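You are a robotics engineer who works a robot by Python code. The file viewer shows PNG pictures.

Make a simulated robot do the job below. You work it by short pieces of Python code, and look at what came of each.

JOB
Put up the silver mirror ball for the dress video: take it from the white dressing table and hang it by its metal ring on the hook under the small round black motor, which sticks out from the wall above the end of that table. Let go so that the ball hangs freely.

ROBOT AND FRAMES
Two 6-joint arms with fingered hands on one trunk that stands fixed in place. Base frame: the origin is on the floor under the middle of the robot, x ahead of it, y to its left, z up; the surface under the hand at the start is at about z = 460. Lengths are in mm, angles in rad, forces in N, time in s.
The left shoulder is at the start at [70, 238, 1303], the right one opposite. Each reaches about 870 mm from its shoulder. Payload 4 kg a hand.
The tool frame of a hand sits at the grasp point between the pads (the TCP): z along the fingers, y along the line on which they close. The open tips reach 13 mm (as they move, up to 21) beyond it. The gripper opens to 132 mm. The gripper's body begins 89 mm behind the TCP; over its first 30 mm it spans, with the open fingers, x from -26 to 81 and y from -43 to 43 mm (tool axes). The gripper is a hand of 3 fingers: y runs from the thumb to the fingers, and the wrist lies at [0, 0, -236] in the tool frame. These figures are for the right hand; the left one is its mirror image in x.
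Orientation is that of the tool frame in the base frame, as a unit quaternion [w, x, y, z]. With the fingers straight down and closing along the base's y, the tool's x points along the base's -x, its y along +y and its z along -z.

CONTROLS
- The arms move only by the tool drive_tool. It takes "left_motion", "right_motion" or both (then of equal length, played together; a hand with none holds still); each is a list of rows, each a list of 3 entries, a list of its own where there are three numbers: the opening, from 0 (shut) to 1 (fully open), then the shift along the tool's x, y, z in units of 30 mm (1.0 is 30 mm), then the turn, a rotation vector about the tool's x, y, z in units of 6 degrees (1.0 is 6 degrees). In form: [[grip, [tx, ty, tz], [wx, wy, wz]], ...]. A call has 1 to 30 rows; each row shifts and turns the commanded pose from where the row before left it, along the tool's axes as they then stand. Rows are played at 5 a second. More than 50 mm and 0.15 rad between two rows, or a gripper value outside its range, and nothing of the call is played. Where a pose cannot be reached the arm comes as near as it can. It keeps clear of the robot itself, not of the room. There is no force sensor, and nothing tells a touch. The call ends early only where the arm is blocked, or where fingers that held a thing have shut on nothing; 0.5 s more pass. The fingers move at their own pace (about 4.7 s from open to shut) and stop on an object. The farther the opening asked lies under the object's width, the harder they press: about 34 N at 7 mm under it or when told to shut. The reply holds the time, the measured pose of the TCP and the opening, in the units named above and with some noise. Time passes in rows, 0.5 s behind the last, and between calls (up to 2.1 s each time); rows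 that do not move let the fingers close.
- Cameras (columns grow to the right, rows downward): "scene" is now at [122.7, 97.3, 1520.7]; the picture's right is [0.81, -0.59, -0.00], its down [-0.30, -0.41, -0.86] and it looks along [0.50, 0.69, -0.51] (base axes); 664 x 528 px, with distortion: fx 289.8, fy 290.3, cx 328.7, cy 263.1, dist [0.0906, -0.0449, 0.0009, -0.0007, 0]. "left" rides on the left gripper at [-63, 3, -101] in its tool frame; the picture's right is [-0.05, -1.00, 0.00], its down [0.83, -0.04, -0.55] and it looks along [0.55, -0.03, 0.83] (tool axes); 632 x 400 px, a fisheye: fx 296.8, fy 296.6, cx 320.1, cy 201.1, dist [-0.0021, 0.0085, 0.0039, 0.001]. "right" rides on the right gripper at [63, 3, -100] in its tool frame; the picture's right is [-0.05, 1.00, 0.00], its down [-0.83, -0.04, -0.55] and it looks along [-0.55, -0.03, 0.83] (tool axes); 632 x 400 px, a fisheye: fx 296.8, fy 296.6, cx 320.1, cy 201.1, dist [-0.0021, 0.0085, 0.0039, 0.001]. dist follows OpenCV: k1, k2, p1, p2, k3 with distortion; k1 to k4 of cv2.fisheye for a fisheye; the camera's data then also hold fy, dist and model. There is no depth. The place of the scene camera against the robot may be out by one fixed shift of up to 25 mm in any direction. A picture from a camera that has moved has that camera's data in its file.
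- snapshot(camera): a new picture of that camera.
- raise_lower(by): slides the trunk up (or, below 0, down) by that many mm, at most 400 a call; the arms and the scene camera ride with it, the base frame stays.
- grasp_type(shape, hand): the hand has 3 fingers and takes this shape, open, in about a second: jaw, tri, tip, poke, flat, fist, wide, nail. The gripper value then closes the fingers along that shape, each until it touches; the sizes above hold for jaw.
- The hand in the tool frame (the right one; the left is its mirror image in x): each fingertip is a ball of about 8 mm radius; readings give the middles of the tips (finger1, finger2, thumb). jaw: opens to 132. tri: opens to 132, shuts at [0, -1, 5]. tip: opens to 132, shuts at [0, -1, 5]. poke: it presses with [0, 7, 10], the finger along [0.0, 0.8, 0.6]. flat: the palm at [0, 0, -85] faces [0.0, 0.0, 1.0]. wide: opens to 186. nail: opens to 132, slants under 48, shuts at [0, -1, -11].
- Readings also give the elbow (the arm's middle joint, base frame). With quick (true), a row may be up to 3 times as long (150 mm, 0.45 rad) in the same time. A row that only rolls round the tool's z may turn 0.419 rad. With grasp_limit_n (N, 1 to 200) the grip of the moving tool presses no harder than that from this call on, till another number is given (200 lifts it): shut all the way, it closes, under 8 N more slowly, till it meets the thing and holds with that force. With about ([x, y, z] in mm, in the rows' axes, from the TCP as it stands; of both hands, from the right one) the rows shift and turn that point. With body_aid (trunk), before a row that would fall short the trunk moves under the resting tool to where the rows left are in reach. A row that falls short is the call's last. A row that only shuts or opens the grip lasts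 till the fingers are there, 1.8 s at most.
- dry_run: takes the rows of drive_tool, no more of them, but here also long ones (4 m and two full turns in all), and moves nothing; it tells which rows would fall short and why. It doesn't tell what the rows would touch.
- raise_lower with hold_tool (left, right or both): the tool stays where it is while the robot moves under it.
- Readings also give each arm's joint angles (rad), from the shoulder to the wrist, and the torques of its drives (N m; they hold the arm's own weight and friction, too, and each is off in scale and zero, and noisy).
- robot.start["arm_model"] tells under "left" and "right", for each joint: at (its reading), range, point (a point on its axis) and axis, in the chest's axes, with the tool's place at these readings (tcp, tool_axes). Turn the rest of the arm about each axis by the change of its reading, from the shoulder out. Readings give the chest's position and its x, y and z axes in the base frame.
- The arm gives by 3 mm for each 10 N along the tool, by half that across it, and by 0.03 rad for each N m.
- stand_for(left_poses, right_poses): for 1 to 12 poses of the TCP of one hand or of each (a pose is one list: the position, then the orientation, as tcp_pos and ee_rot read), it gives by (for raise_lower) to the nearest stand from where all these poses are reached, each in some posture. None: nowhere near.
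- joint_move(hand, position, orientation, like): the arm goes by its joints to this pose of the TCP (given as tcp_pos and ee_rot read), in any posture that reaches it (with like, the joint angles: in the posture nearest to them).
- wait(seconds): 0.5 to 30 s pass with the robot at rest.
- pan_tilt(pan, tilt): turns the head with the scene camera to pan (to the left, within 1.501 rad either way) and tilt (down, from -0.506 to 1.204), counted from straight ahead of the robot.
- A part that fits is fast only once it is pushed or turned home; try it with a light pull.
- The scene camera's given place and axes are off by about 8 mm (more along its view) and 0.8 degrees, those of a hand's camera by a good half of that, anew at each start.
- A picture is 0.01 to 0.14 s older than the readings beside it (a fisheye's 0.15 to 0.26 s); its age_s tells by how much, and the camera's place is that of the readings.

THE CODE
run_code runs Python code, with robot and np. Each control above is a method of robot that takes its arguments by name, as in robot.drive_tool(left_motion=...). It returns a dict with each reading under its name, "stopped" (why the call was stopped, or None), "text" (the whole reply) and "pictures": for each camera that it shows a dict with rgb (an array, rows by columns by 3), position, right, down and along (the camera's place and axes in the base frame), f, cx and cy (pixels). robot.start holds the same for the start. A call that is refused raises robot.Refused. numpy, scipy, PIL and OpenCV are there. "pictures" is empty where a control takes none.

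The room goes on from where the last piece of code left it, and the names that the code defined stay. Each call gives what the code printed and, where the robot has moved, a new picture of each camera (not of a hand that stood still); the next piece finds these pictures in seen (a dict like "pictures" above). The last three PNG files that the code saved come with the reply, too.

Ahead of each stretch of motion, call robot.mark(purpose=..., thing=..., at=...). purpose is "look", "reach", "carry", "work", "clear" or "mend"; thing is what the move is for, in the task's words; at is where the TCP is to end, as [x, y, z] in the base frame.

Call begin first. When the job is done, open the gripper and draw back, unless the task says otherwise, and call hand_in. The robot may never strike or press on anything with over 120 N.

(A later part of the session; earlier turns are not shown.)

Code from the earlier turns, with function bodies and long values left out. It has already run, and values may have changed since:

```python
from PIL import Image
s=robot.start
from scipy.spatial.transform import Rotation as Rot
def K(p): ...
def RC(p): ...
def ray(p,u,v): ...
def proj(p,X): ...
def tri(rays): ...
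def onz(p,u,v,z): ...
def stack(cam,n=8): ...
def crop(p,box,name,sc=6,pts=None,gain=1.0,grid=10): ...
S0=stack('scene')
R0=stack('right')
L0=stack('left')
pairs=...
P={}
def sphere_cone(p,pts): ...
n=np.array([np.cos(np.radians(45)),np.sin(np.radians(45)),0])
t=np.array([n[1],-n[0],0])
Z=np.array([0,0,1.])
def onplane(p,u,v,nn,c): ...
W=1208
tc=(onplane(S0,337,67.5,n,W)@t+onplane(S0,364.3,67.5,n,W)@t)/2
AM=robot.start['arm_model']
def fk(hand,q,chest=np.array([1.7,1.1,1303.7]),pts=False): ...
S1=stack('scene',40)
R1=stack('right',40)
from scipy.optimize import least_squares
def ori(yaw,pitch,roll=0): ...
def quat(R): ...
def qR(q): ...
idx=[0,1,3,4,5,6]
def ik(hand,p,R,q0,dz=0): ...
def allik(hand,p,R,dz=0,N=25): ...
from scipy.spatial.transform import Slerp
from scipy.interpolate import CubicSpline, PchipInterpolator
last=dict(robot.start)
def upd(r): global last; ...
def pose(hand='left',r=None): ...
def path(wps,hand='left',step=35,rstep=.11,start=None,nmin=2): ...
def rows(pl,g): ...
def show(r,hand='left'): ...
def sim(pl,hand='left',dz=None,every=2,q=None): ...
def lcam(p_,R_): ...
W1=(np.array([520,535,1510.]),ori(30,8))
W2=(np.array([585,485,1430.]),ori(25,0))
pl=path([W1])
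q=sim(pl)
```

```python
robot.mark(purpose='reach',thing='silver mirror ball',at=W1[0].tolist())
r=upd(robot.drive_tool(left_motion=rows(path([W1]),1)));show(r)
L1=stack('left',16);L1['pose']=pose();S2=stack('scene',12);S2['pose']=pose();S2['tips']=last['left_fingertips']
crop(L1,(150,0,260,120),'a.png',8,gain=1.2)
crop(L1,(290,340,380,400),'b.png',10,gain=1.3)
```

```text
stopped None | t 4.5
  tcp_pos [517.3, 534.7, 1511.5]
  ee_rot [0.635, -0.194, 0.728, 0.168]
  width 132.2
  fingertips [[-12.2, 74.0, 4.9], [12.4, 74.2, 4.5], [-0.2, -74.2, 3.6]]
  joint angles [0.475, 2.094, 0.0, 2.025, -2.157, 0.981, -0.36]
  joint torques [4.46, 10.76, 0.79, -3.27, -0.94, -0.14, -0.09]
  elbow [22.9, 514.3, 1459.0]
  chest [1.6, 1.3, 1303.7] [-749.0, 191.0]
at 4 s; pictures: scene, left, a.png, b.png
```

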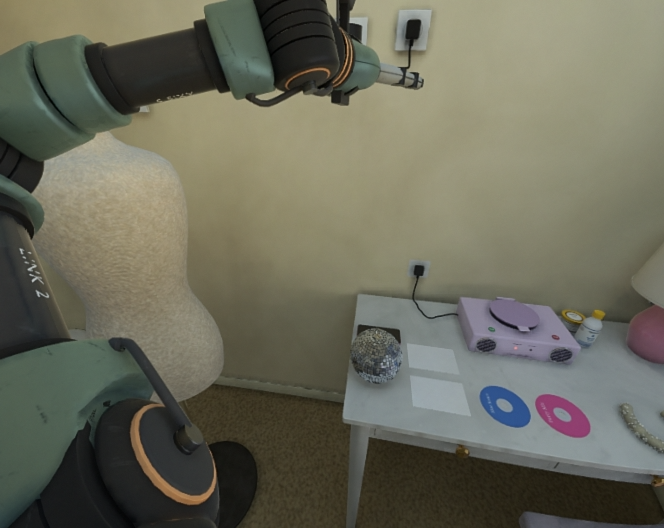

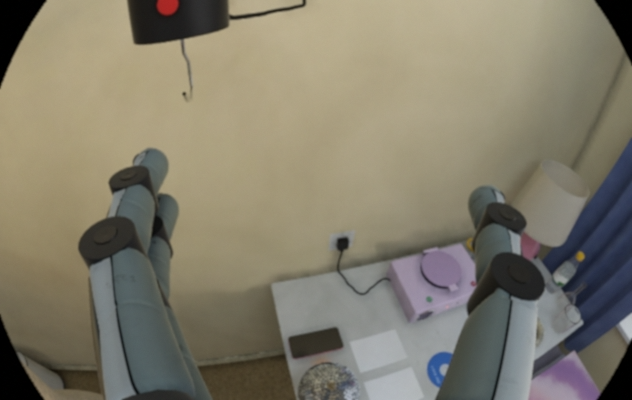

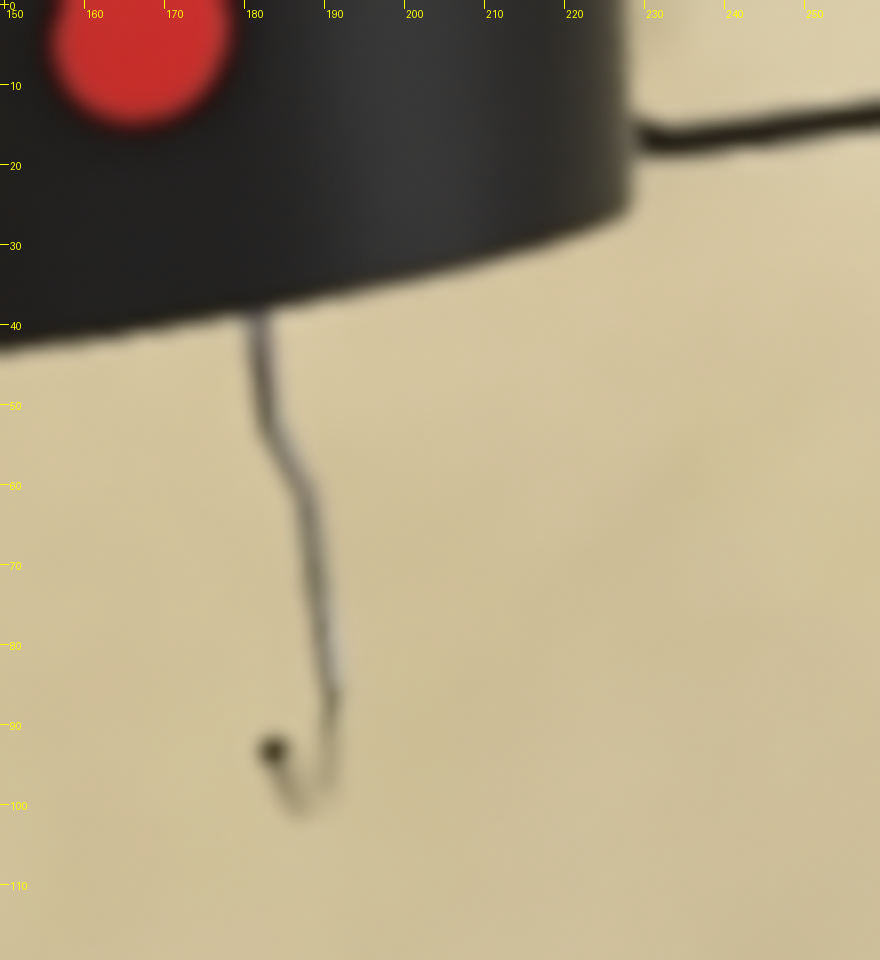

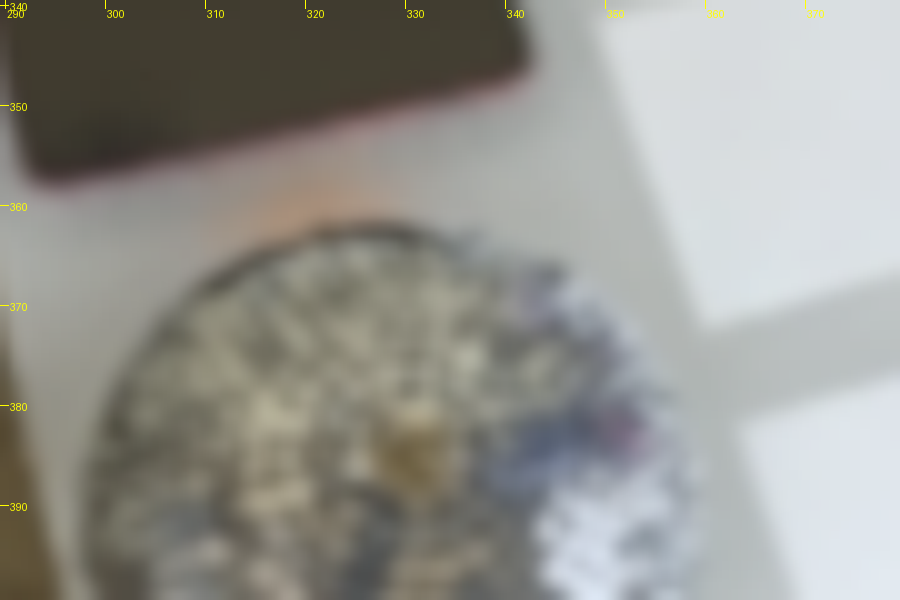

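```python
W2=(np.array([605,500,1435.]),ori(28,0))
robot.mark(purpose='reach',thing='silver mirror ball',at=W2[0].tolist())
r=upd(robot.drive_tool(left_motion=rows(path([W2]),1)));show(r)
L2=stack('left',16);L2['pose']=pose();S3=stack('scene',12);S3['pose']=pose();S3['tips']=last['left_fingertips']
print(L2['position'],r['pictures']['left']['position'],L1['position'],lcam(*L1['pose'])['position'])
crop(L2,(40,0,120,80),'a.png',12,gain=1.2,grid=5)
```

```text
stopped None | t 6.1
  tcp_pos [606.0, 499.4, 1435.7]
  ee_rot [0.685, -0.17, 0.687, 0.174]
  width 132.2
  fingertips [[-12.2, 74.0, 4.9], [12.4, 74.2, 4.5], [-0.2, -74.2, 3.6]]
  joint angles [-0.009, 2.309, 0.0, 2.042, -2.73, 0.899, 0.408]
  joint torques [8.01, 10.15, 0.81, -4.38, -0.89, 0.55, -0.14]
  elbow [102.0, 477.4, 1518.7]
  chest [2.2, 0.9, 1303.7] [-749.0, 191.0]
Traceback (most recent call last):
  File "code9", line 6, in <module>
    print(L2['position'],r['pictures']['left']['position'],L1['position'],lcam(*L1['pose'])['position'])
                         ~~~~~~~~~~~~~^^^^^^^^
KeyError: 'left'
at 6 s; pictures: scene, left
```

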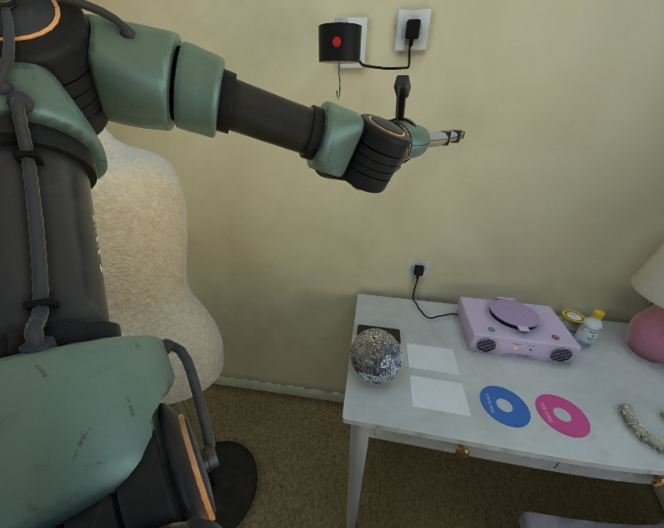

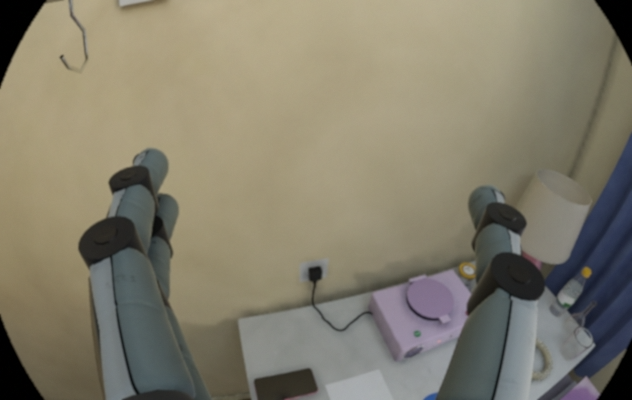

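```python
print(L2['position'],lcam(*L2['pose'])['position'],L1['position'],lcam(*L1['pose'])['position'])
print(L2['along'],lcam(*L2['pose'])['along'],seen['left']['along'],seen['left']['position'])
crop(L2,(45,0,110,80),'a.png',13,gain=1.2,grid=5)
crop(L1,(160,35,215,110),'b.png',13,gain=1.2,grid=5)
```

```text
[ 516.8  454.4 1499. ] [ 515.196  452.181 1499.344] [ 437.5  492.3 1588.7] [ 435.858  490.144 1588.36 ]
[ 0.743  0.373 -0.556] [ 0.745  0.369 -0.556] [ 0.743  0.373 -0.556] [ 516.8  454.4 1499. ]
at 6 s; pictures: a.png, b.png
```

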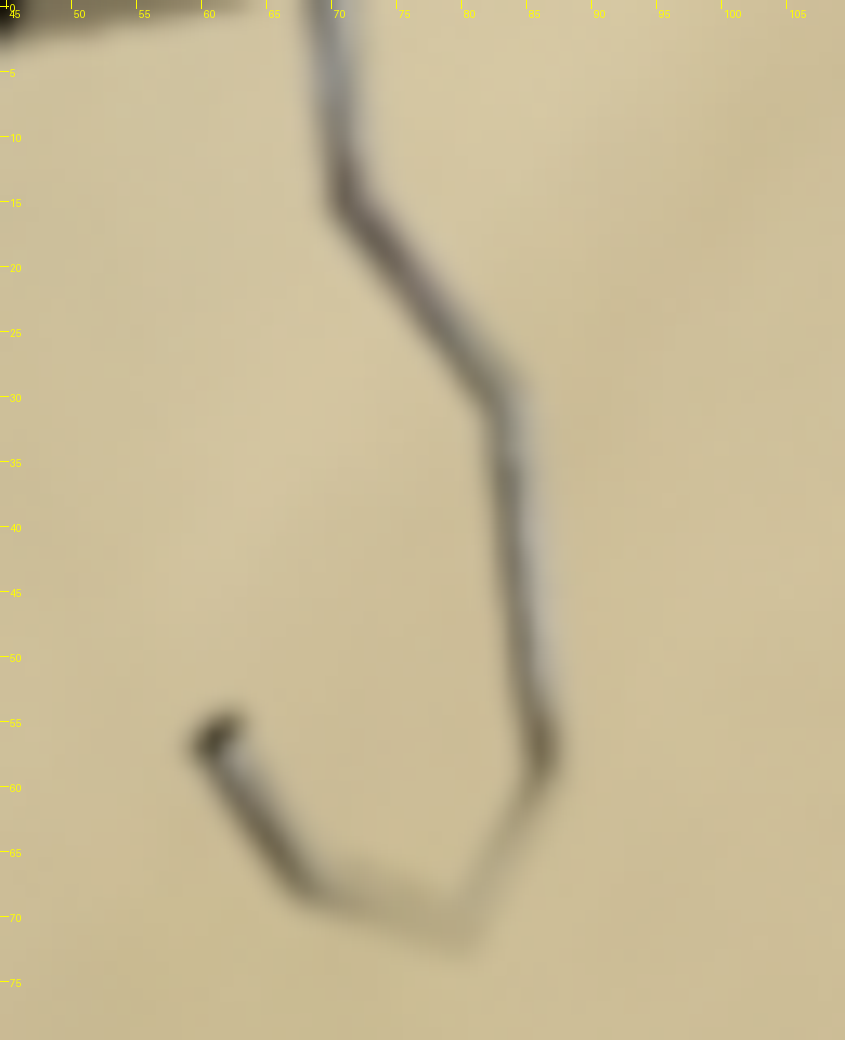

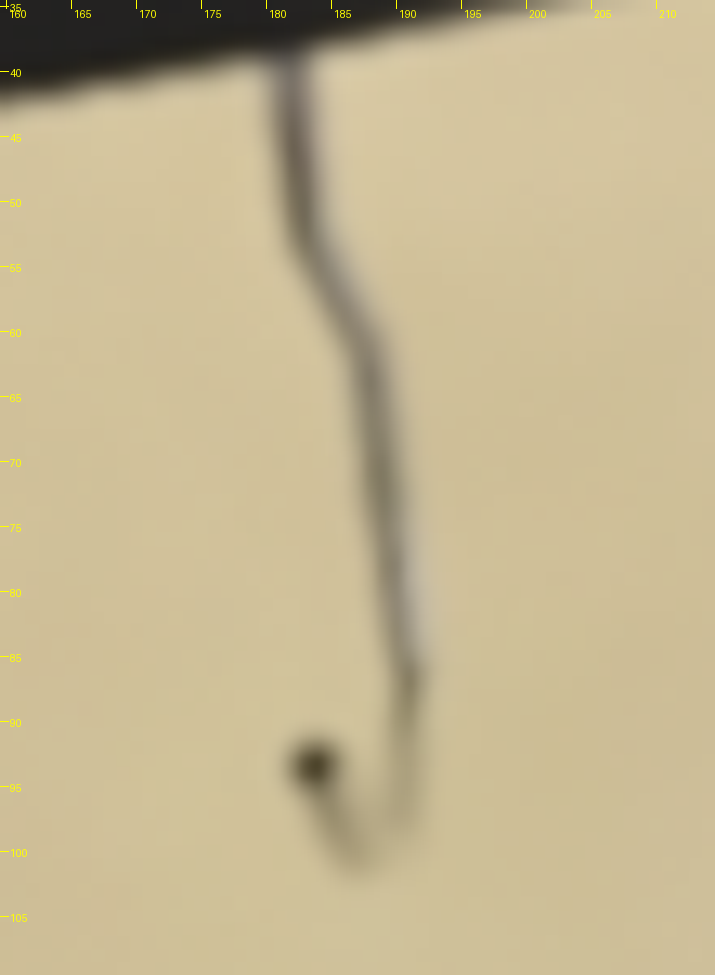

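```python
hk={'k1':((183,53),(71,15)),'k2':((187.8,61.5),(83.3,30.3)),'k3':((191.2,86.5),(86.2,58)),'bot':((190.2,98.5),(79.8,71.3)),'k5':((186.7,100.3),(68.2,67.7)),'tip':((183.7,93.4),(61.2,56.2))}
H={}
for k,(a,b) in hk.items():
    H[k],e=tri([ray(L1,*a),ray(L2,*b)]);print(k,H[k],np.round(e,2),'n,t',H[k]@n,H[k]@t,proj(S0,H[k]))
for k,(a,b) in {'plug':((342.5,243.5),(315.3,273.3)),'backcorner':((271.5,283),(237.5,318.5))}.items(): print(k,tri([ray(L1,*a),ray(L2,*b)]),tri([ray(L1,*a),ray(S0,*pairs[k][0])]),P[k])
print('cap',tri([ray(L1,330.6,384.7),ray(S0,377,336)]),tri([ray(L1,330.6,384.7),ray(R0,608.5,166)]))
for c in (L0,L1,L2):
    p_,R_=c.get('pose',pose('left',robot.start));print(R_.T@(c['position']-p_),R_.T@c['along'],R_.T@c['right'])
W3=(np.array([545,480,1010.]),ori(30,12))
q0=np.array(last['left_joint angles'])
for dz in (0,-200):
  for q,el in allik('left',*W3,dz):
    print(dz,q,el)
    for u in np.linspace(0,1,7):
        a,b,J=fk('left',q0+(q-q0)*u,np.array([1.7,1.1,1303.7+dz]),True);print('     ',a.round(),b[:,2].round(2),J[3].round())
```

```text
k1 [ 602.49   730.377 1531.345] [0.36 0.36] n,t 942.479704133828 -90.42950190562159 [[335.104  79.008]]
k2 [ 617.434  745.481 1517.267] [0.25 0.25] n,t 963.7266260272772 -90.54245618485257 [[336.218  86.458]]
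k3 [ 615.103  741.719 1491.301] [0.64 0.64] n,t 959.4176765431029 -89.53079561572055 [[336.253  99.569]]
bot [ 604.849  733.249 1482.238] [0.28 0.28] n,t 946.1779508542827 -90.7929201496694 [[334.936 104.313]]
k5 [ 590.513  718.605 1488.681] [0.06 0.06] n,t 925.6863761406187 -90.57470632066769 [[333.845 101.534]]
tip [ 584.45   712.381 1499.185] [0.15 0.15] n,t 916.9979260376908 -90.46087377678808 [[333.397  96.239]]
plug (array([963.312, 682.361, 944.077]), [1.960082767136351, 1.960082767136276]) (array([1012.639,  698.935,  882.754]), [2.0882222797966654, 2.088222279796739]) [998.081 687.112 892.989]
backcorner (array([804.687, 827.857, 820.023]), [2.2544348359959536, 2.2544348359965602]) (array([839.552, 862.709, 739.063]), [1.4866530278062984, 1.4866530278060548]) [837.31  863.127 738.059]
cap (array([605.69 , 519.483, 896.543]), [0.2695100992592513, 0.2695100992593663]) (array([605.433, 519.28 , 897.967]), [0.12446174108994147, 0.12446174109009521])
[ -63.495    1.6   -102.427] [ 0.554 -0.029  0.832] [-0.053 -0.999  0.   ]
[ -64.174    2.657 -100.002] [ 0.555 -0.029  0.831] [-0.053 -0.999  0.   ]
[-63.147   2.798 -99.966] [ 0.555 -0.024  0.832] [-0.05  -0.999  0.005]
0 [-0.253  0.639  0.     2.02  -0.561 -0.847  2.793] [  35.069  430.085 1047.634]
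      [ 604.  502. 1439.] [0.88 0.47 0.  ] [ 102.  476. 1520.]
      [ 611.  463. 1284.] [ 0.9   0.17 -0.4 ] [ 107.  526. 1445.]
      [ 604.  382. 1215.] [ 0.88 -0.25 -0.41] [ 105.  554. 1359.]
      [ 601.  340. 1219.] [ 0.89 -0.44 -0.1 ] [  96.  558. 1270.]
      [ 603.  375. 1223.] [ 0.95 -0.24  0.21] [  80.  537. 1183.]
      [ 591.  450. 1156.] [0.96 0.19 0.19] [  59.  493. 1107.]
      [ 545.  480. 1010.] [ 0.85  0.49 -0.21] [  35.  430. 1048.]
0 [-0.253  0.639  0.     2.02   2.581  0.847 -0.35 ] [  35.12   429.906 1047.493]
      [ 604.  502. 1439.] [0.88 0.47 0.  ] [ 102.  476. 1520.]
      [ 546.  481. 1204.] [ 0.62  0.25 -0.74] [ 107.  526. 1445.]
      [ 469.  310. 1129.] [ 0.3  -0.56 -0.77] [ 105.  554. 1359.]
      [ 447.  216. 1244.] [ 0.24 -0.97  0.01] [  96.  558. 1270.]
      [ 492.  314. 1344.] [ 0.48 -0.5   0.72] [  80.  537. 1183.]
      [ 544.  475. 1246.] [0.77 0.29 0.57] [  59.  493. 1107.]
      [ 545.  480. 1010.] [ 0.85  0.49 -0.21] [  35.  430. 1047.]
-200 [-0.197  1.645  0.     2.331  0.079 -1.273 -3.002] [ 104.24   558.457 1121.836]
      [ 604.  502. 1239.] [0.88 0.47 0.  ] [ 102.  476. 1320.]
      [ 604.  420. 1100.] [ 0.89  0.12 -0.44] [ 108.  498. 1291.]
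      [ 582.  310. 1062.] [ 0.82 -0.35 -0.45] [ 111.  517. 1260.]
      [ 574.  256. 1107.] [ 0.82 -0.56 -0.13] [ 113.  533. 1227.]
      [ 586.  297. 1151.] [ 0.91 -0.36  0.18] [ 112.  545. 1193.]
      [ 591.  396. 1120.] [0.98 0.09 0.16] [ 109.  554. 1158.]
      [ 546.  480. 1010.] [ 0.85  0.49 -0.21] [ 104.  558. 1122.]
at 6 s; pictures: none, as the robot has not moved
```

```python
W3=(np.array([495,456,945.]),ori(30,8))
q3,e,el=ik('left',*W3,[-0.253,0.639,0,2.02,-0.561,-0.847,2.793]);print(q3,e,el)
robot.mark(purpose='reach',thing='silver mirror ball',at=W3[0].tolist())
r=upd(robot.joint_move(hand='left',position=W3[0].tolist(),orientation=quat(W3[1]),like=q3.tolist()));show(r)
L3=stack('left',16);L3['pose']=pose();S4=stack('scene',12);S4['pose']=pose();S4['tips']=last['left_fingertips']
u,v=proj(L3,[606,519,905])[0].astype(int);print(u,v,L3['position'])
crop(L3,(u-45,v-40,u+45,v+35),'a.png',11,gain=1.3,grid=5)
```

```text
[-0.404  0.44   0.     1.964 -0.968 -0.704  3.002] 6.1614411272690095 [ -15.977  375.296 1025.645]
stopped None | t 13.9
  tcp_pos [494.3, 454.9, 944.4]
  ee_rot [0.635, -0.194, 0.728, 0.171]
  width 132.2
  fingertips [[-12.2, 74.0, 4.9], [12.4, 74.2, 4.5], [-0.2, -74.2, 3.6]]
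  joint angles [-0.421, 0.459, 0.0, 1.955, 2.112, 0.688, -0.052]
  joint torques [2.53, 5.77, 0.8, 5.25, -0.87, 0.05, -0.12]
  elbow [-19.4, 380.4, 1029.3]
  chest [1.5, 0.7, 1303.2] [-749.0, 191.0]
317 130 [ 415.2  412.2 1021.3]
at 15 s; pictures: scene, left, a.png
```

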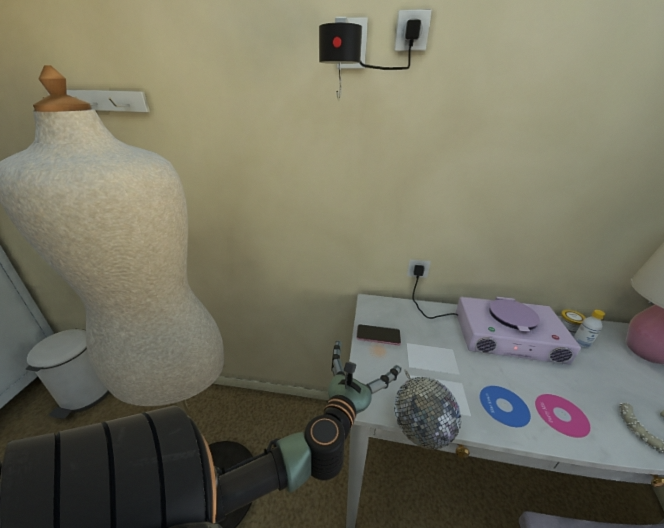

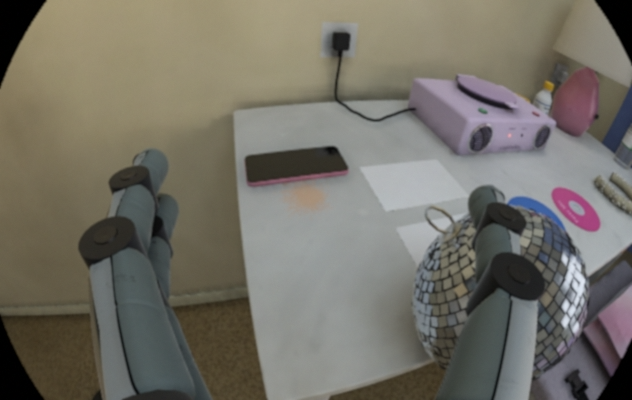

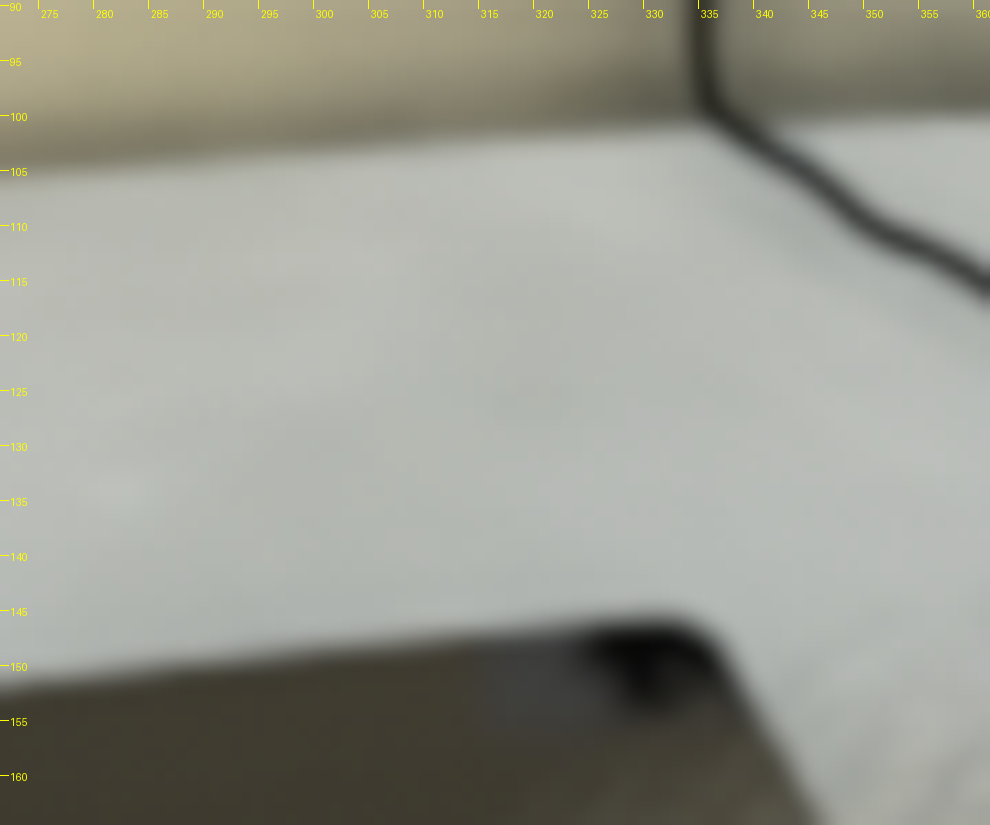

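```python
A=stack('left',1);B=stack('scene',1)
im=np.vstack([np.hstack([L3['rgb'][150:400,350:632],np.asarray(seen['left']['rgb'])[150:400,350:632],A['rgb'][150:400,350:632]]),
 np.hstack([S4['rgb'][278:528,280:562],np.asarray(seen['scene']['rgb'])[278:528,280:562],B['rgb'][278:528,280:562]])])
Image.fromarray(im.astype('uint8')).resize((1692,1000),Image.BICUBIC).save('a.png')
```

```text
at 17 s; pictures: a.png
```

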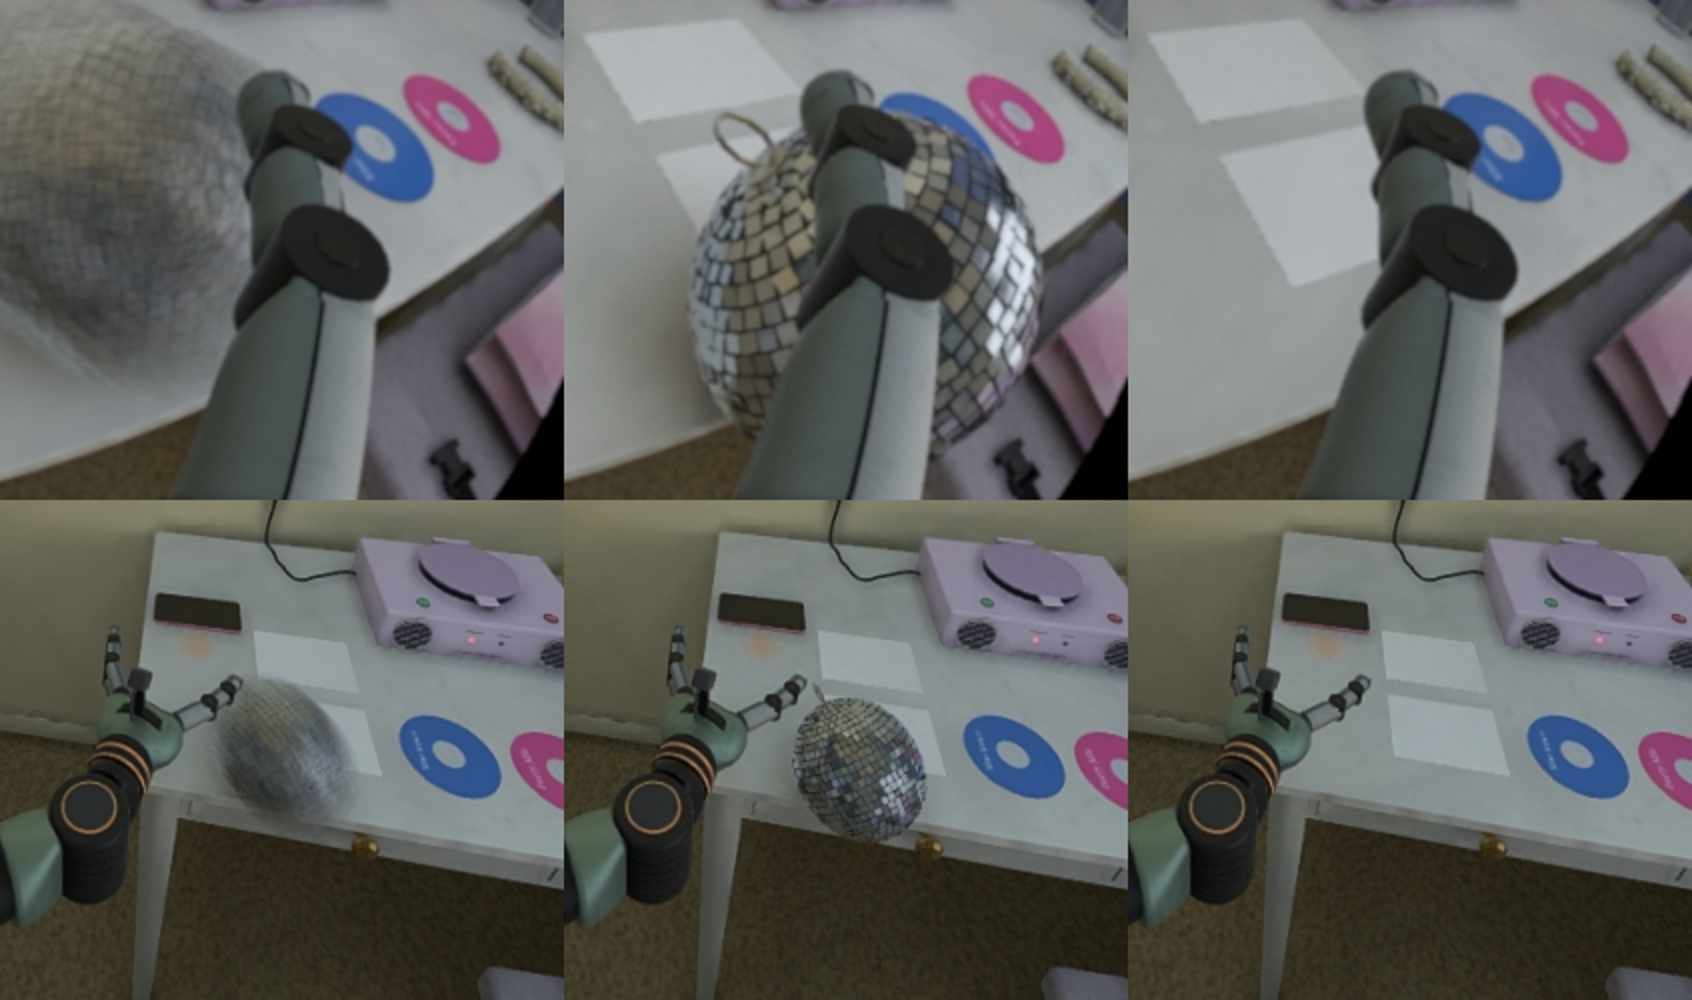

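```python
for c,nm in (('scene','a.png'),('right','b.png'),('left','c.png')):
    A=stack(c,1);crop(A,(0,0,A['rgb'].shape[1],A['rgb'].shape[0]),nm,2,gain=1.4,grid=50)
```

```text
at 17 s; pictures: a.png, b.png, c.png
```

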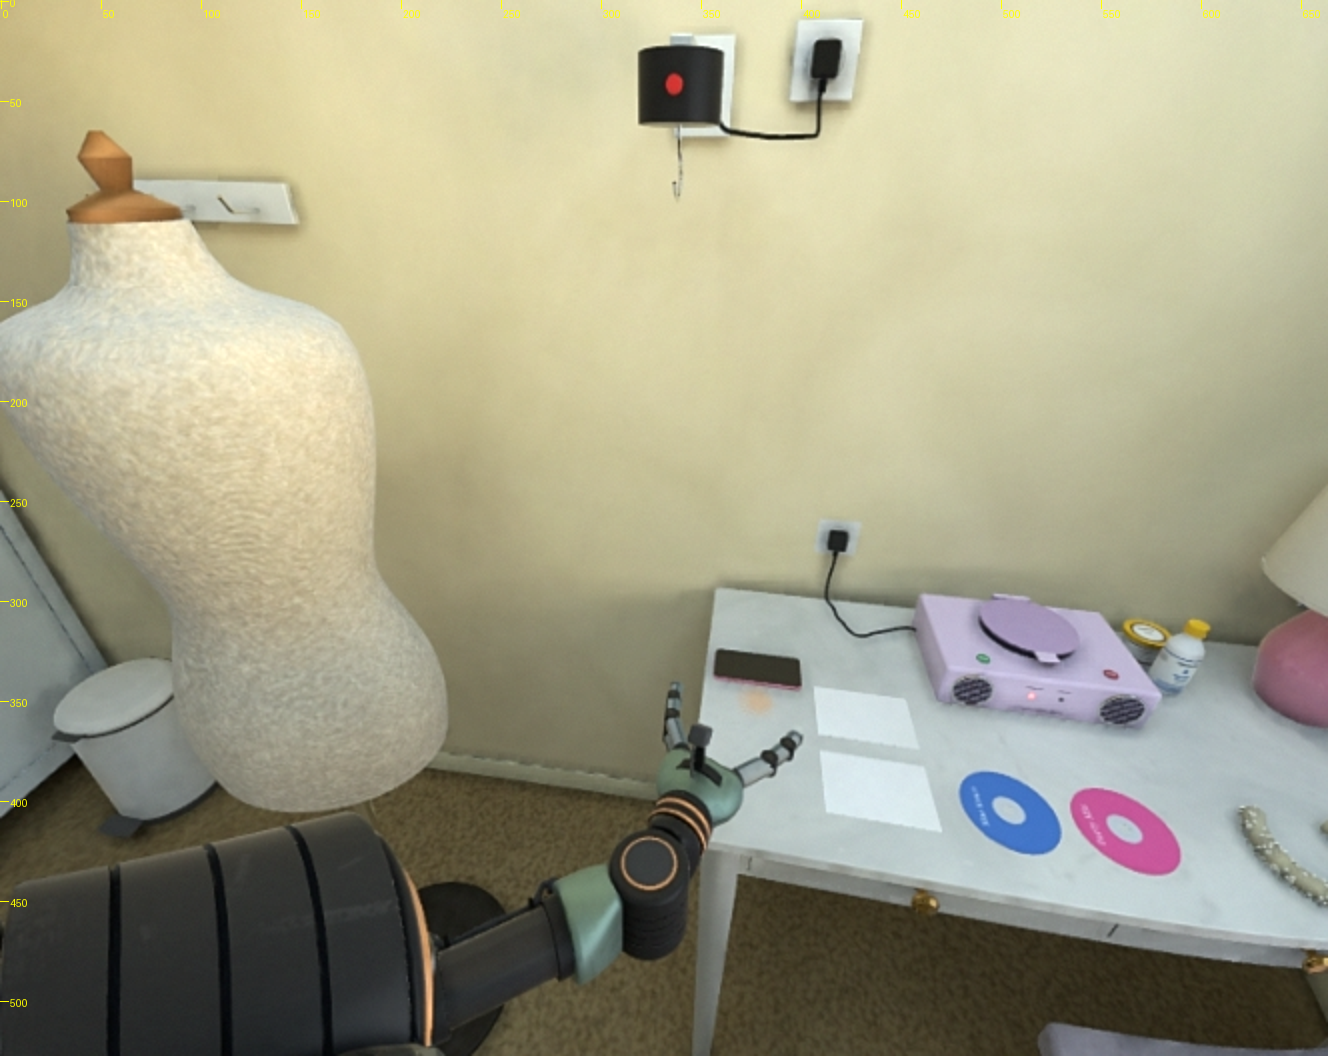

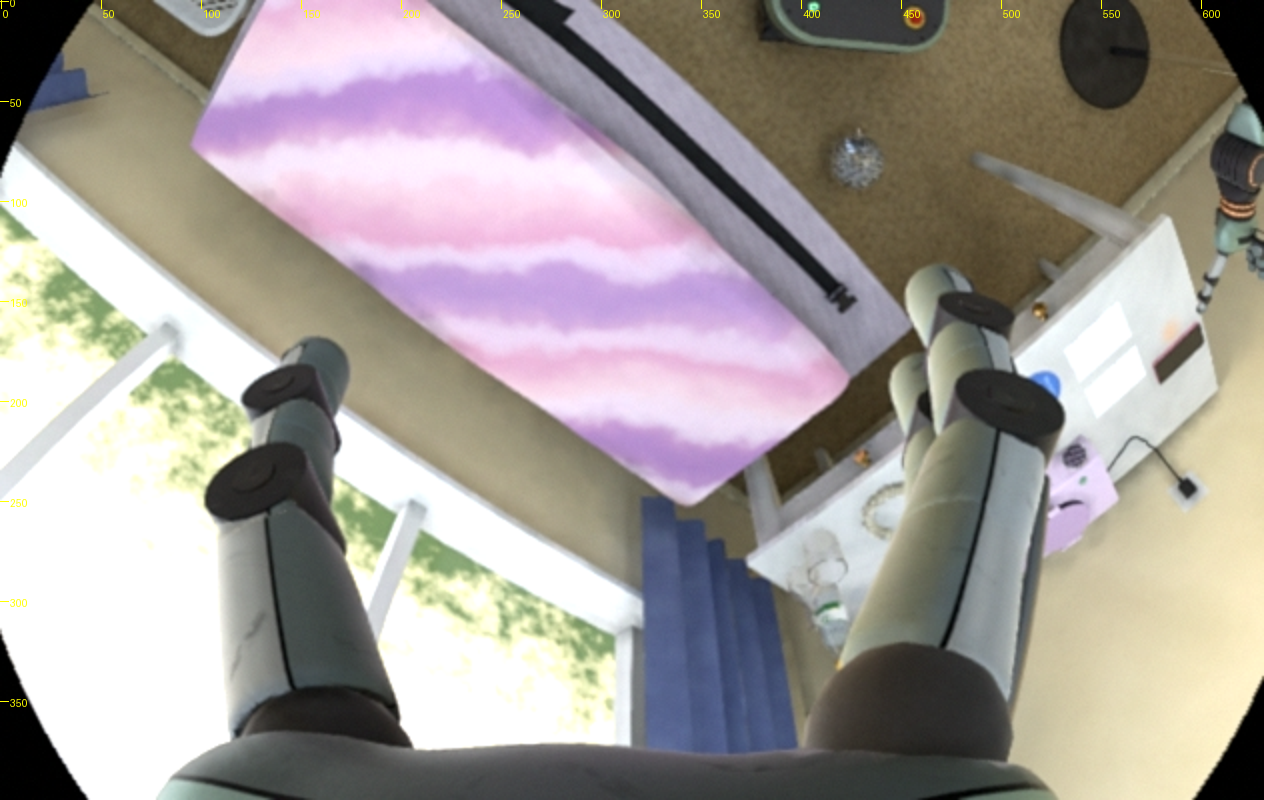

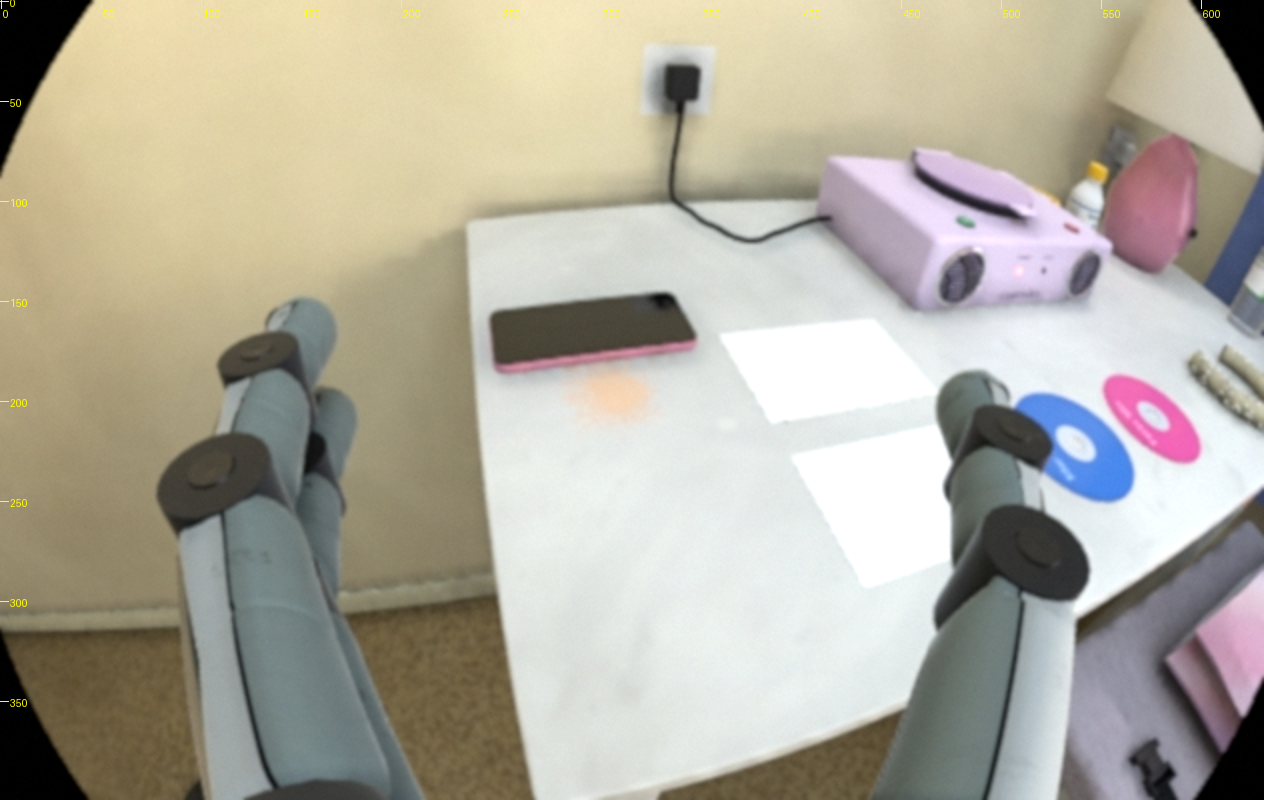

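```python
A=stack('right',1);print(onz(A,428,80,75))
robot.mark(purpose='mend',thing='silver mirror ball',at=last['left_tcp_pos'])
r=upd(robot.pan_tilt(pan=0.1,tilt=1.15));print(r['text'])
A=stack('right',1);crop(A,(380,0,520,140),'a.png',6,gain=1.5)
```

```text
[531.353  48.13   75.   ]
clock: 18.6
left_tcp_pos: [494.4, 454.9, 944.5]
left_ee_rot: [0.634, -0.193, 0.729, 0.171]
left_width: 132.2
left_shape: jaw
left_fingertips: [[-12.2, 74.0, 4.9], [12.4, 74.2, 4.5], [-0.2, -74.2, 3.6]]
left_joint angles: [-0.421, 0.459, 0.0, 1.955, 2.114, 0.688, -0.054]
left_joint torques: [3.02, 6.05, 0.77, 5.48, -0.75, 0.12, -0.08]
left_elbow: [-15.8, 382.9, 1029.4]
right_tcp_pos: [324.1, -498.3, 1462.5]
right_ee_rot: [-0.001, 0.0, 1.0, 0.001]
right_width: 131.7
right_shape: jaw
right_fingertips: [[12.3, 74.2, 5.0], [-12.3, 73.8, 5.3], [0.3, -75.3, 4.4]]
right_joint angles: [0.209, 2.484, 0.0, 1.333, -0.705, 1.965, 1.414]
right_joint torques: [4.05, 8.83, -0.14, -3.56, -0.04, 0.05, -0.04]
right_elbow: [48.1, -434.6, 1555.9]
trunk travel left (down, up): [-749.0, 191.0]
chest position: [1.5, 0.7, 1303.2]
chest axes: [[1.0, 0.0, -0.001], [0.0, 1.0, 0.0003], [0.001, -0.0003, 1.0]]
head pan, tilt: [0.098, 1.15]
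at 19 s; pictures: scene, a.png
```

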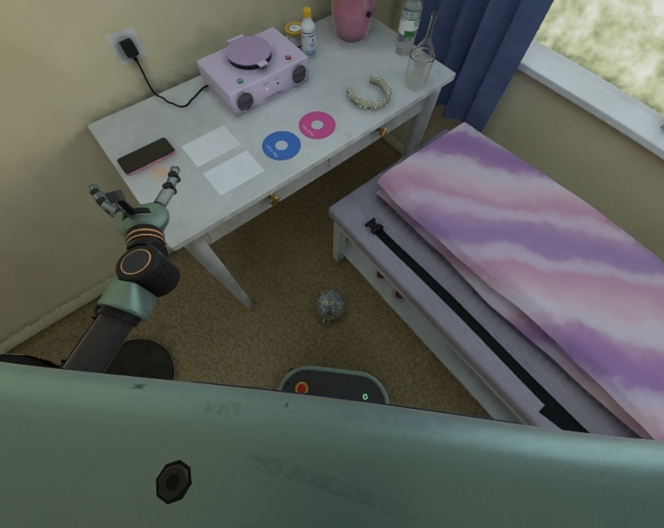

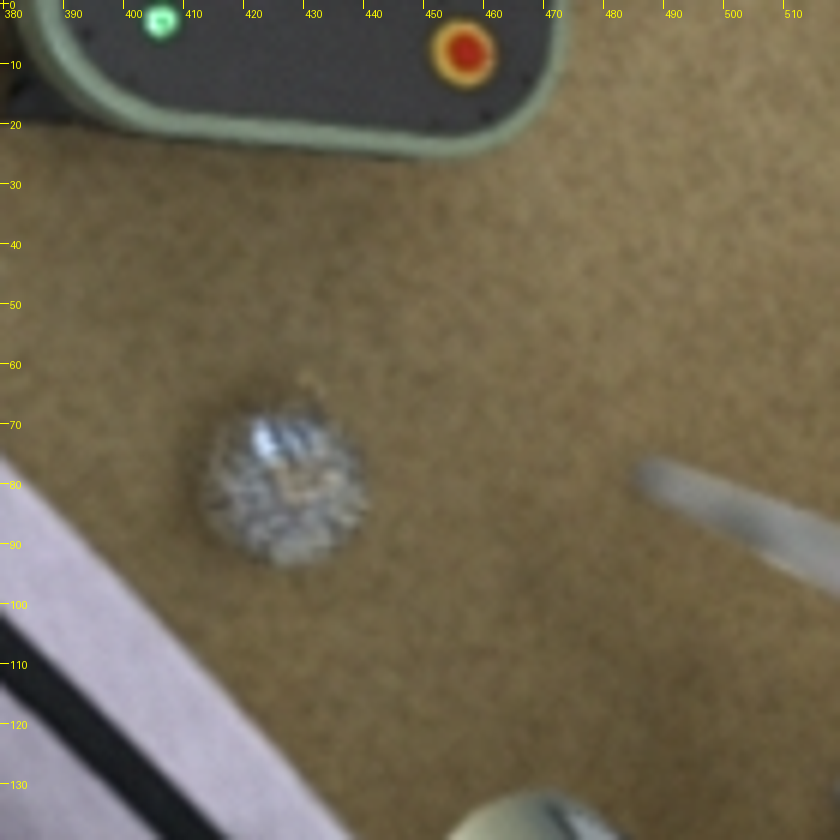

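```python
S5=stack('scene',16);R5=stack('right',16)
crop(S5,(305,280,355,335),'a.png',16,gain=1.8,grid=5)
crop(R5,(402,52,452,104),'b.png',16,gain=1.6,grid=5)
crop(S5,(0,0,664,528),'c.png',2,gain=1.5,grid=50)
```

```text
at 19 s; pictures: a.png, b.png, c.png
```

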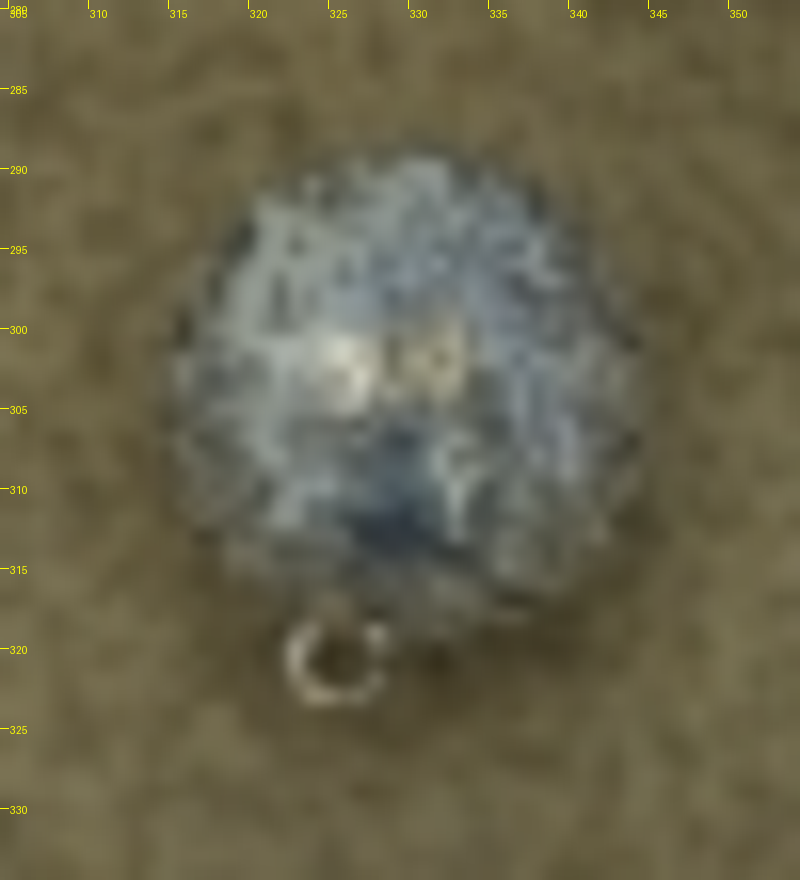

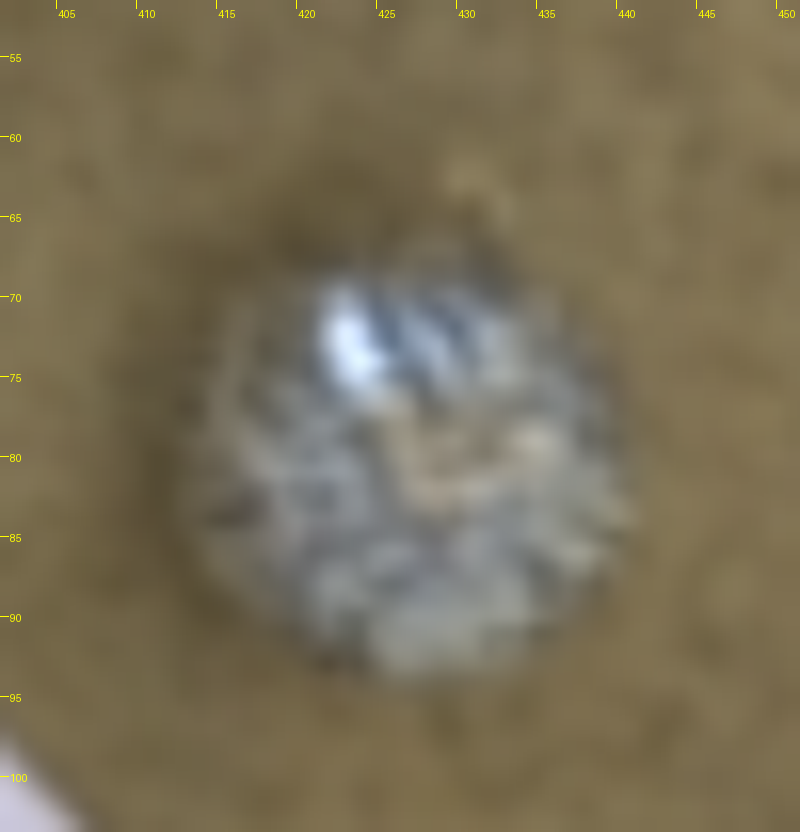

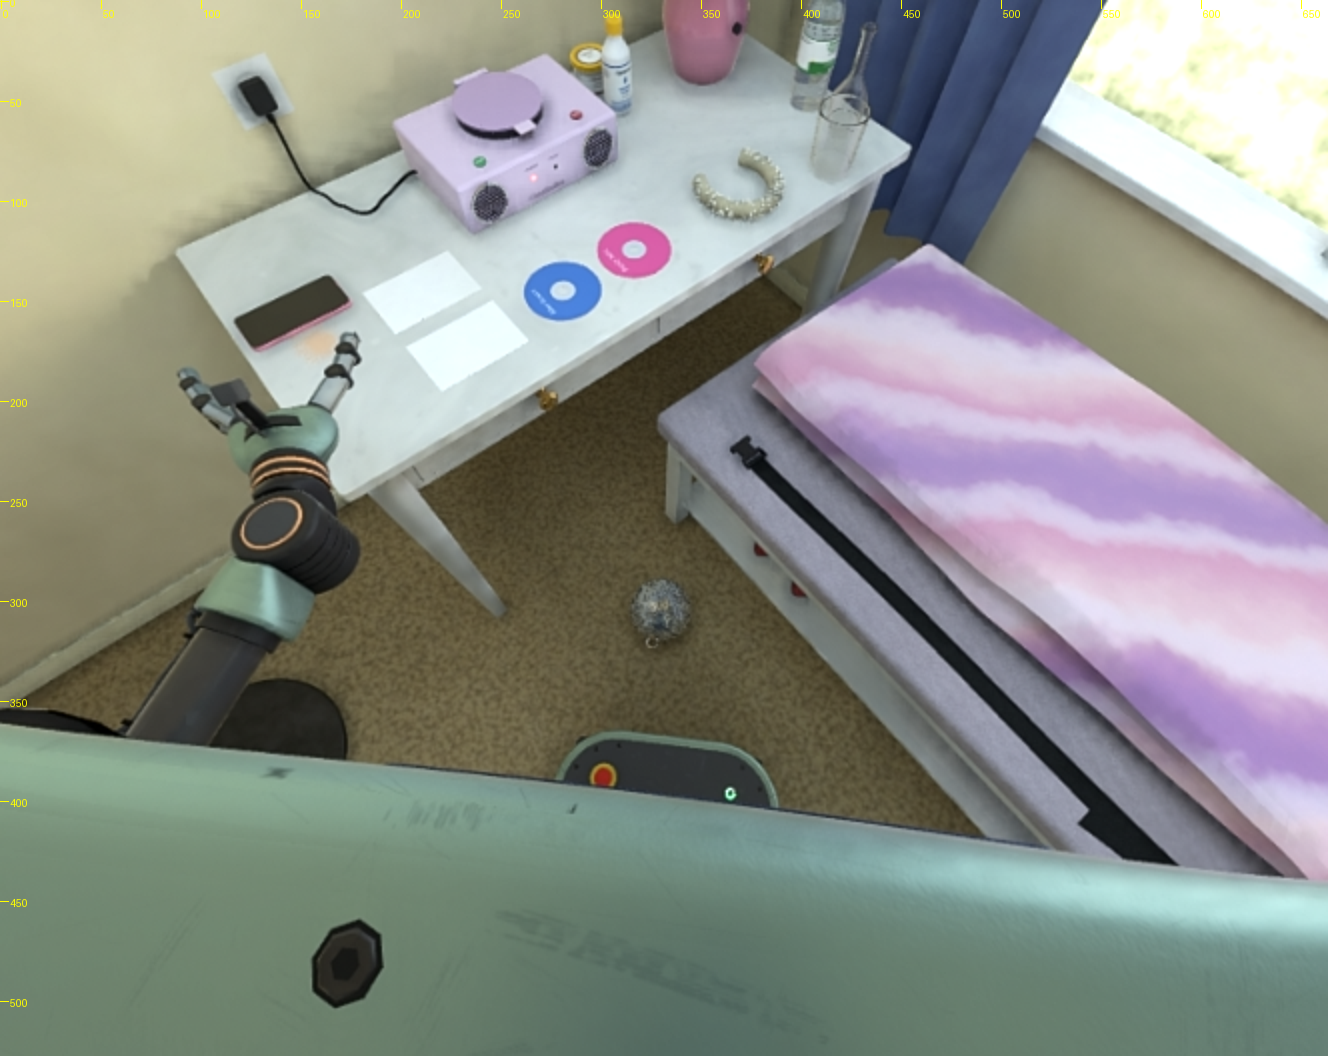

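```python
Cb,e=tri([ray(S5,329.7,304),ray(R5,426.8,80.5)]);print(Cb,e,onz(S5,329.7,304,75),onz(R5,426.8,80.5,75))
print('ring',tri([ray(S5,325.5,320.7),ray(R5,430,64.7)]),onz(S5,325.5,320.7,75))
print('leg foot',tri([ray(S5,250,306),ray(R5,486,78)]))
print('bed corner',tri([ray(S5,329,208),ray(R5,456,164)]),[onz(S5,*q,400).round() for q in [(329,208),(535,422)]],[onz(S5,*q,0).round() for q in [(338,261),(492,418)]])
print('estop',tri([ray(S5,301,388),ray(R5,457,8)]),'led',tri([ray(S5,365,396.5),ray(R5,406.3,3)]))
print('knob',tri([ray(S5,273,199),ray(R5,519.5,155)]))
print('duvet',tri([ray(S5,376,182),ray(R5,424,190)]),tri([ray(S5,464,122),ray(R5,346,252)]))
print('base front',onz(S5,335,367,220),onz(S5,278,389,220))
for z in (700,900,1000): print('rack',z,[onz(L0,*q,z).round() for q in [(412,210),(240,318),(440,280),(228,372)]])
a=np.array([np.cos(np.radians(172)),np.sin(np.radians(172)),-.15]);a/=np.linalg.norm(a)
def frame(z,a,phi):
    # tool frame with z given and direction a lying at angle phi from -x toward +y
    z=np.array(z,float);z/=np.linalg.norm(z);u=a-z*(a@z);u/=np.linalg.norm(u)
    R=np.c_[-u,np.cross(z,-u),z]
    return R@Rot.from_rotvec([0,0,np.radians(phi)]).as_matrix()
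for phi in (-57,57,180):
    Rg=frame([.2,-.05,-1],a,phi);print(phi,Rg.T@a,'cam side',-Rg[:,0],'y',Rg[:,1])
    for dz in (-600,-700):
        for q,el in allik('left',[530,45,75],Rg,dz,14): print('   g',dz,q.round(2),el.round())
    Rh=frame(n,Z,phi)
    for dz in (0,150):
        for q,el in allik('left',[603,730,1400],Rh,dz,14): print('   h',dz,q.round(2),el.round())
```

```text
[530.527  43.597  63.248] [6.105091058125614, 6.105091058125464] [521.068  41.552  75.   ] [534.293  41.65   75.   ]
ring (array([444.926,  55.463,  66.821]), [5.496933835146125, 5.496933835146112]) [437.662  53.628  75.   ]
leg foot (array([510.471, 465.732, -47.582]), [5.060175620551518, 5.0601756205516155])
bed corner (array([821.601,  76.053, 460.083]), [6.046081553914639, 6.046081553914671]) [array([856.,  78., 400.]), array([ 121., -638.,  400.])] [array([790.,  21.,   0.]), array([ 114., -704.,    0.])]
estop (array([144.172, 116.8  , 232.713]), [6.4824879341425925, 6.482487934142565]) led (array([ 142.891, -126.54 ,  245.073]), [9.996854649645469, 9.996854649645469])
knob (array([677.841, 242.56 , 679.926]), [0.8408632244405841, 0.8408632244406068])
duvet (array([889.741, -99.889, 557.883]), [5.784314639468933, 5.784314639468878]) (array([1165.64 , -427.851,  609.782]), [3.4351187407641364, 3.435118740764125])
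base front [225.511  -8.131 220.   ] [126.579 204.193 220.   ]
rack 700 [array([-224.,  120.,  700.]), array([-987.,  862.,  700.]), array([-627., -132.,  700.]), array([-1808.,  1087.,   700.])]
rack 900 [array([-85., 206., 900.]), array([-675.,  779.,  900.]), array([-397.,   12.,  900.]), array([-1309.,   953.,   900.])]
rack 1000 [array([ -15.,  249., 1000.]), array([-518.,  738., 1000.]), array([-281.,   83., 1000.]), array([-1059.,   887.,  1000.])]
-57 [-0.544 -0.837 -0.053] cam side [-0.648 -0.756 -0.092] y [ 0.736 -0.652  0.18 ]
   g -600 [ 0.35 -0.34  0.    0.87  2.81  1.05  2.65] [202. 132. 431.]
   g -600 [ 0.35 -0.34  0.    0.87 -0.33 -1.05 -0.49] [202. 132. 431.]
   h 0 [ 0.68  1.12  0.    1.54  0.12 -0.96 -3.  ] [ 181.  528. 1215.]
   h 0 [-0.17  2.02  0.    1.54 -2.85  0.77  1.22] [ 123.  528. 1436.]
   h 0 [-0.17  2.02  0.    1.54  0.29 -0.77 -1.92] [ 123.  528. 1436.]
   h 150 [ 0.22  1.18  0.    1.57 -0.17 -0.81 -2.45] [ 125.  536. 1343.]
57 [-0.544  0.837 -0.053] cam side [-0.409  0.904 -0.127] y [-0.891 -0.426 -0.157]
   g -600 [ 0.35 -0.34  0.    0.87  2.81  1.05  0.66] [202. 132. 431.]
   g -600 [ 0.35 -0.34  0.    0.87 -0.33 -1.05 -2.48] [202. 132. 431.]
   h 0 [-0.17  2.02  0.    1.54  0.29 -0.77  2.37] [ 123.  528. 1436.]
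   h 0 [ 0.68  1.12  0.    1.54  0.12 -0.96  1.29] [ 181.  528. 1215.]
   h 0 [-0.17  2.02  0.    1.54 -2.85  0.77 -0.77] [ 123.  528. 1436.]
   h 150 [-0.51  1.96  0.    1.57 -0.07 -0.91  2.82] [ 155.  536. 1545.]
   h 150 [ 0.22  1.18  0.    1.57 -0.17 -0.81  1.84] [ 125.  536. 1343.]
180 [ 0.999  0.    -0.053] cam side [ 0.97  -0.135  0.201] y [ 0.142  0.99  -0.021]
   g -600 [ 0.35 -0.34  0.    0.87 -0.33 -1.05  1.66] [202. 132. 431.]
   h 0 [-0.17  2.02  0.    1.54 -2.85  0.77 -2.92] [ 123.  528. 1436.]
   h 0 [ 0.68  1.12  0.    1.54  0.12 -0.96 -0.86] [ 181.  528. 1215.]
   h 0 [-0.17  2.02  0.    1.54  0.29 -0.77  0.22] [ 123.  528. 1436.]
   h 150 [ 0.22  1.19  0.    1.57 -0.17 -0.81 -0.3 ] [ 125.  536. 1343.]
   h 150 [-0.51  1.96  0.    1.57 -0.07 -0.91  0.67] [ 155.  536. 1545.]
at 19 s; pictures: none, as the robot has not moved
```

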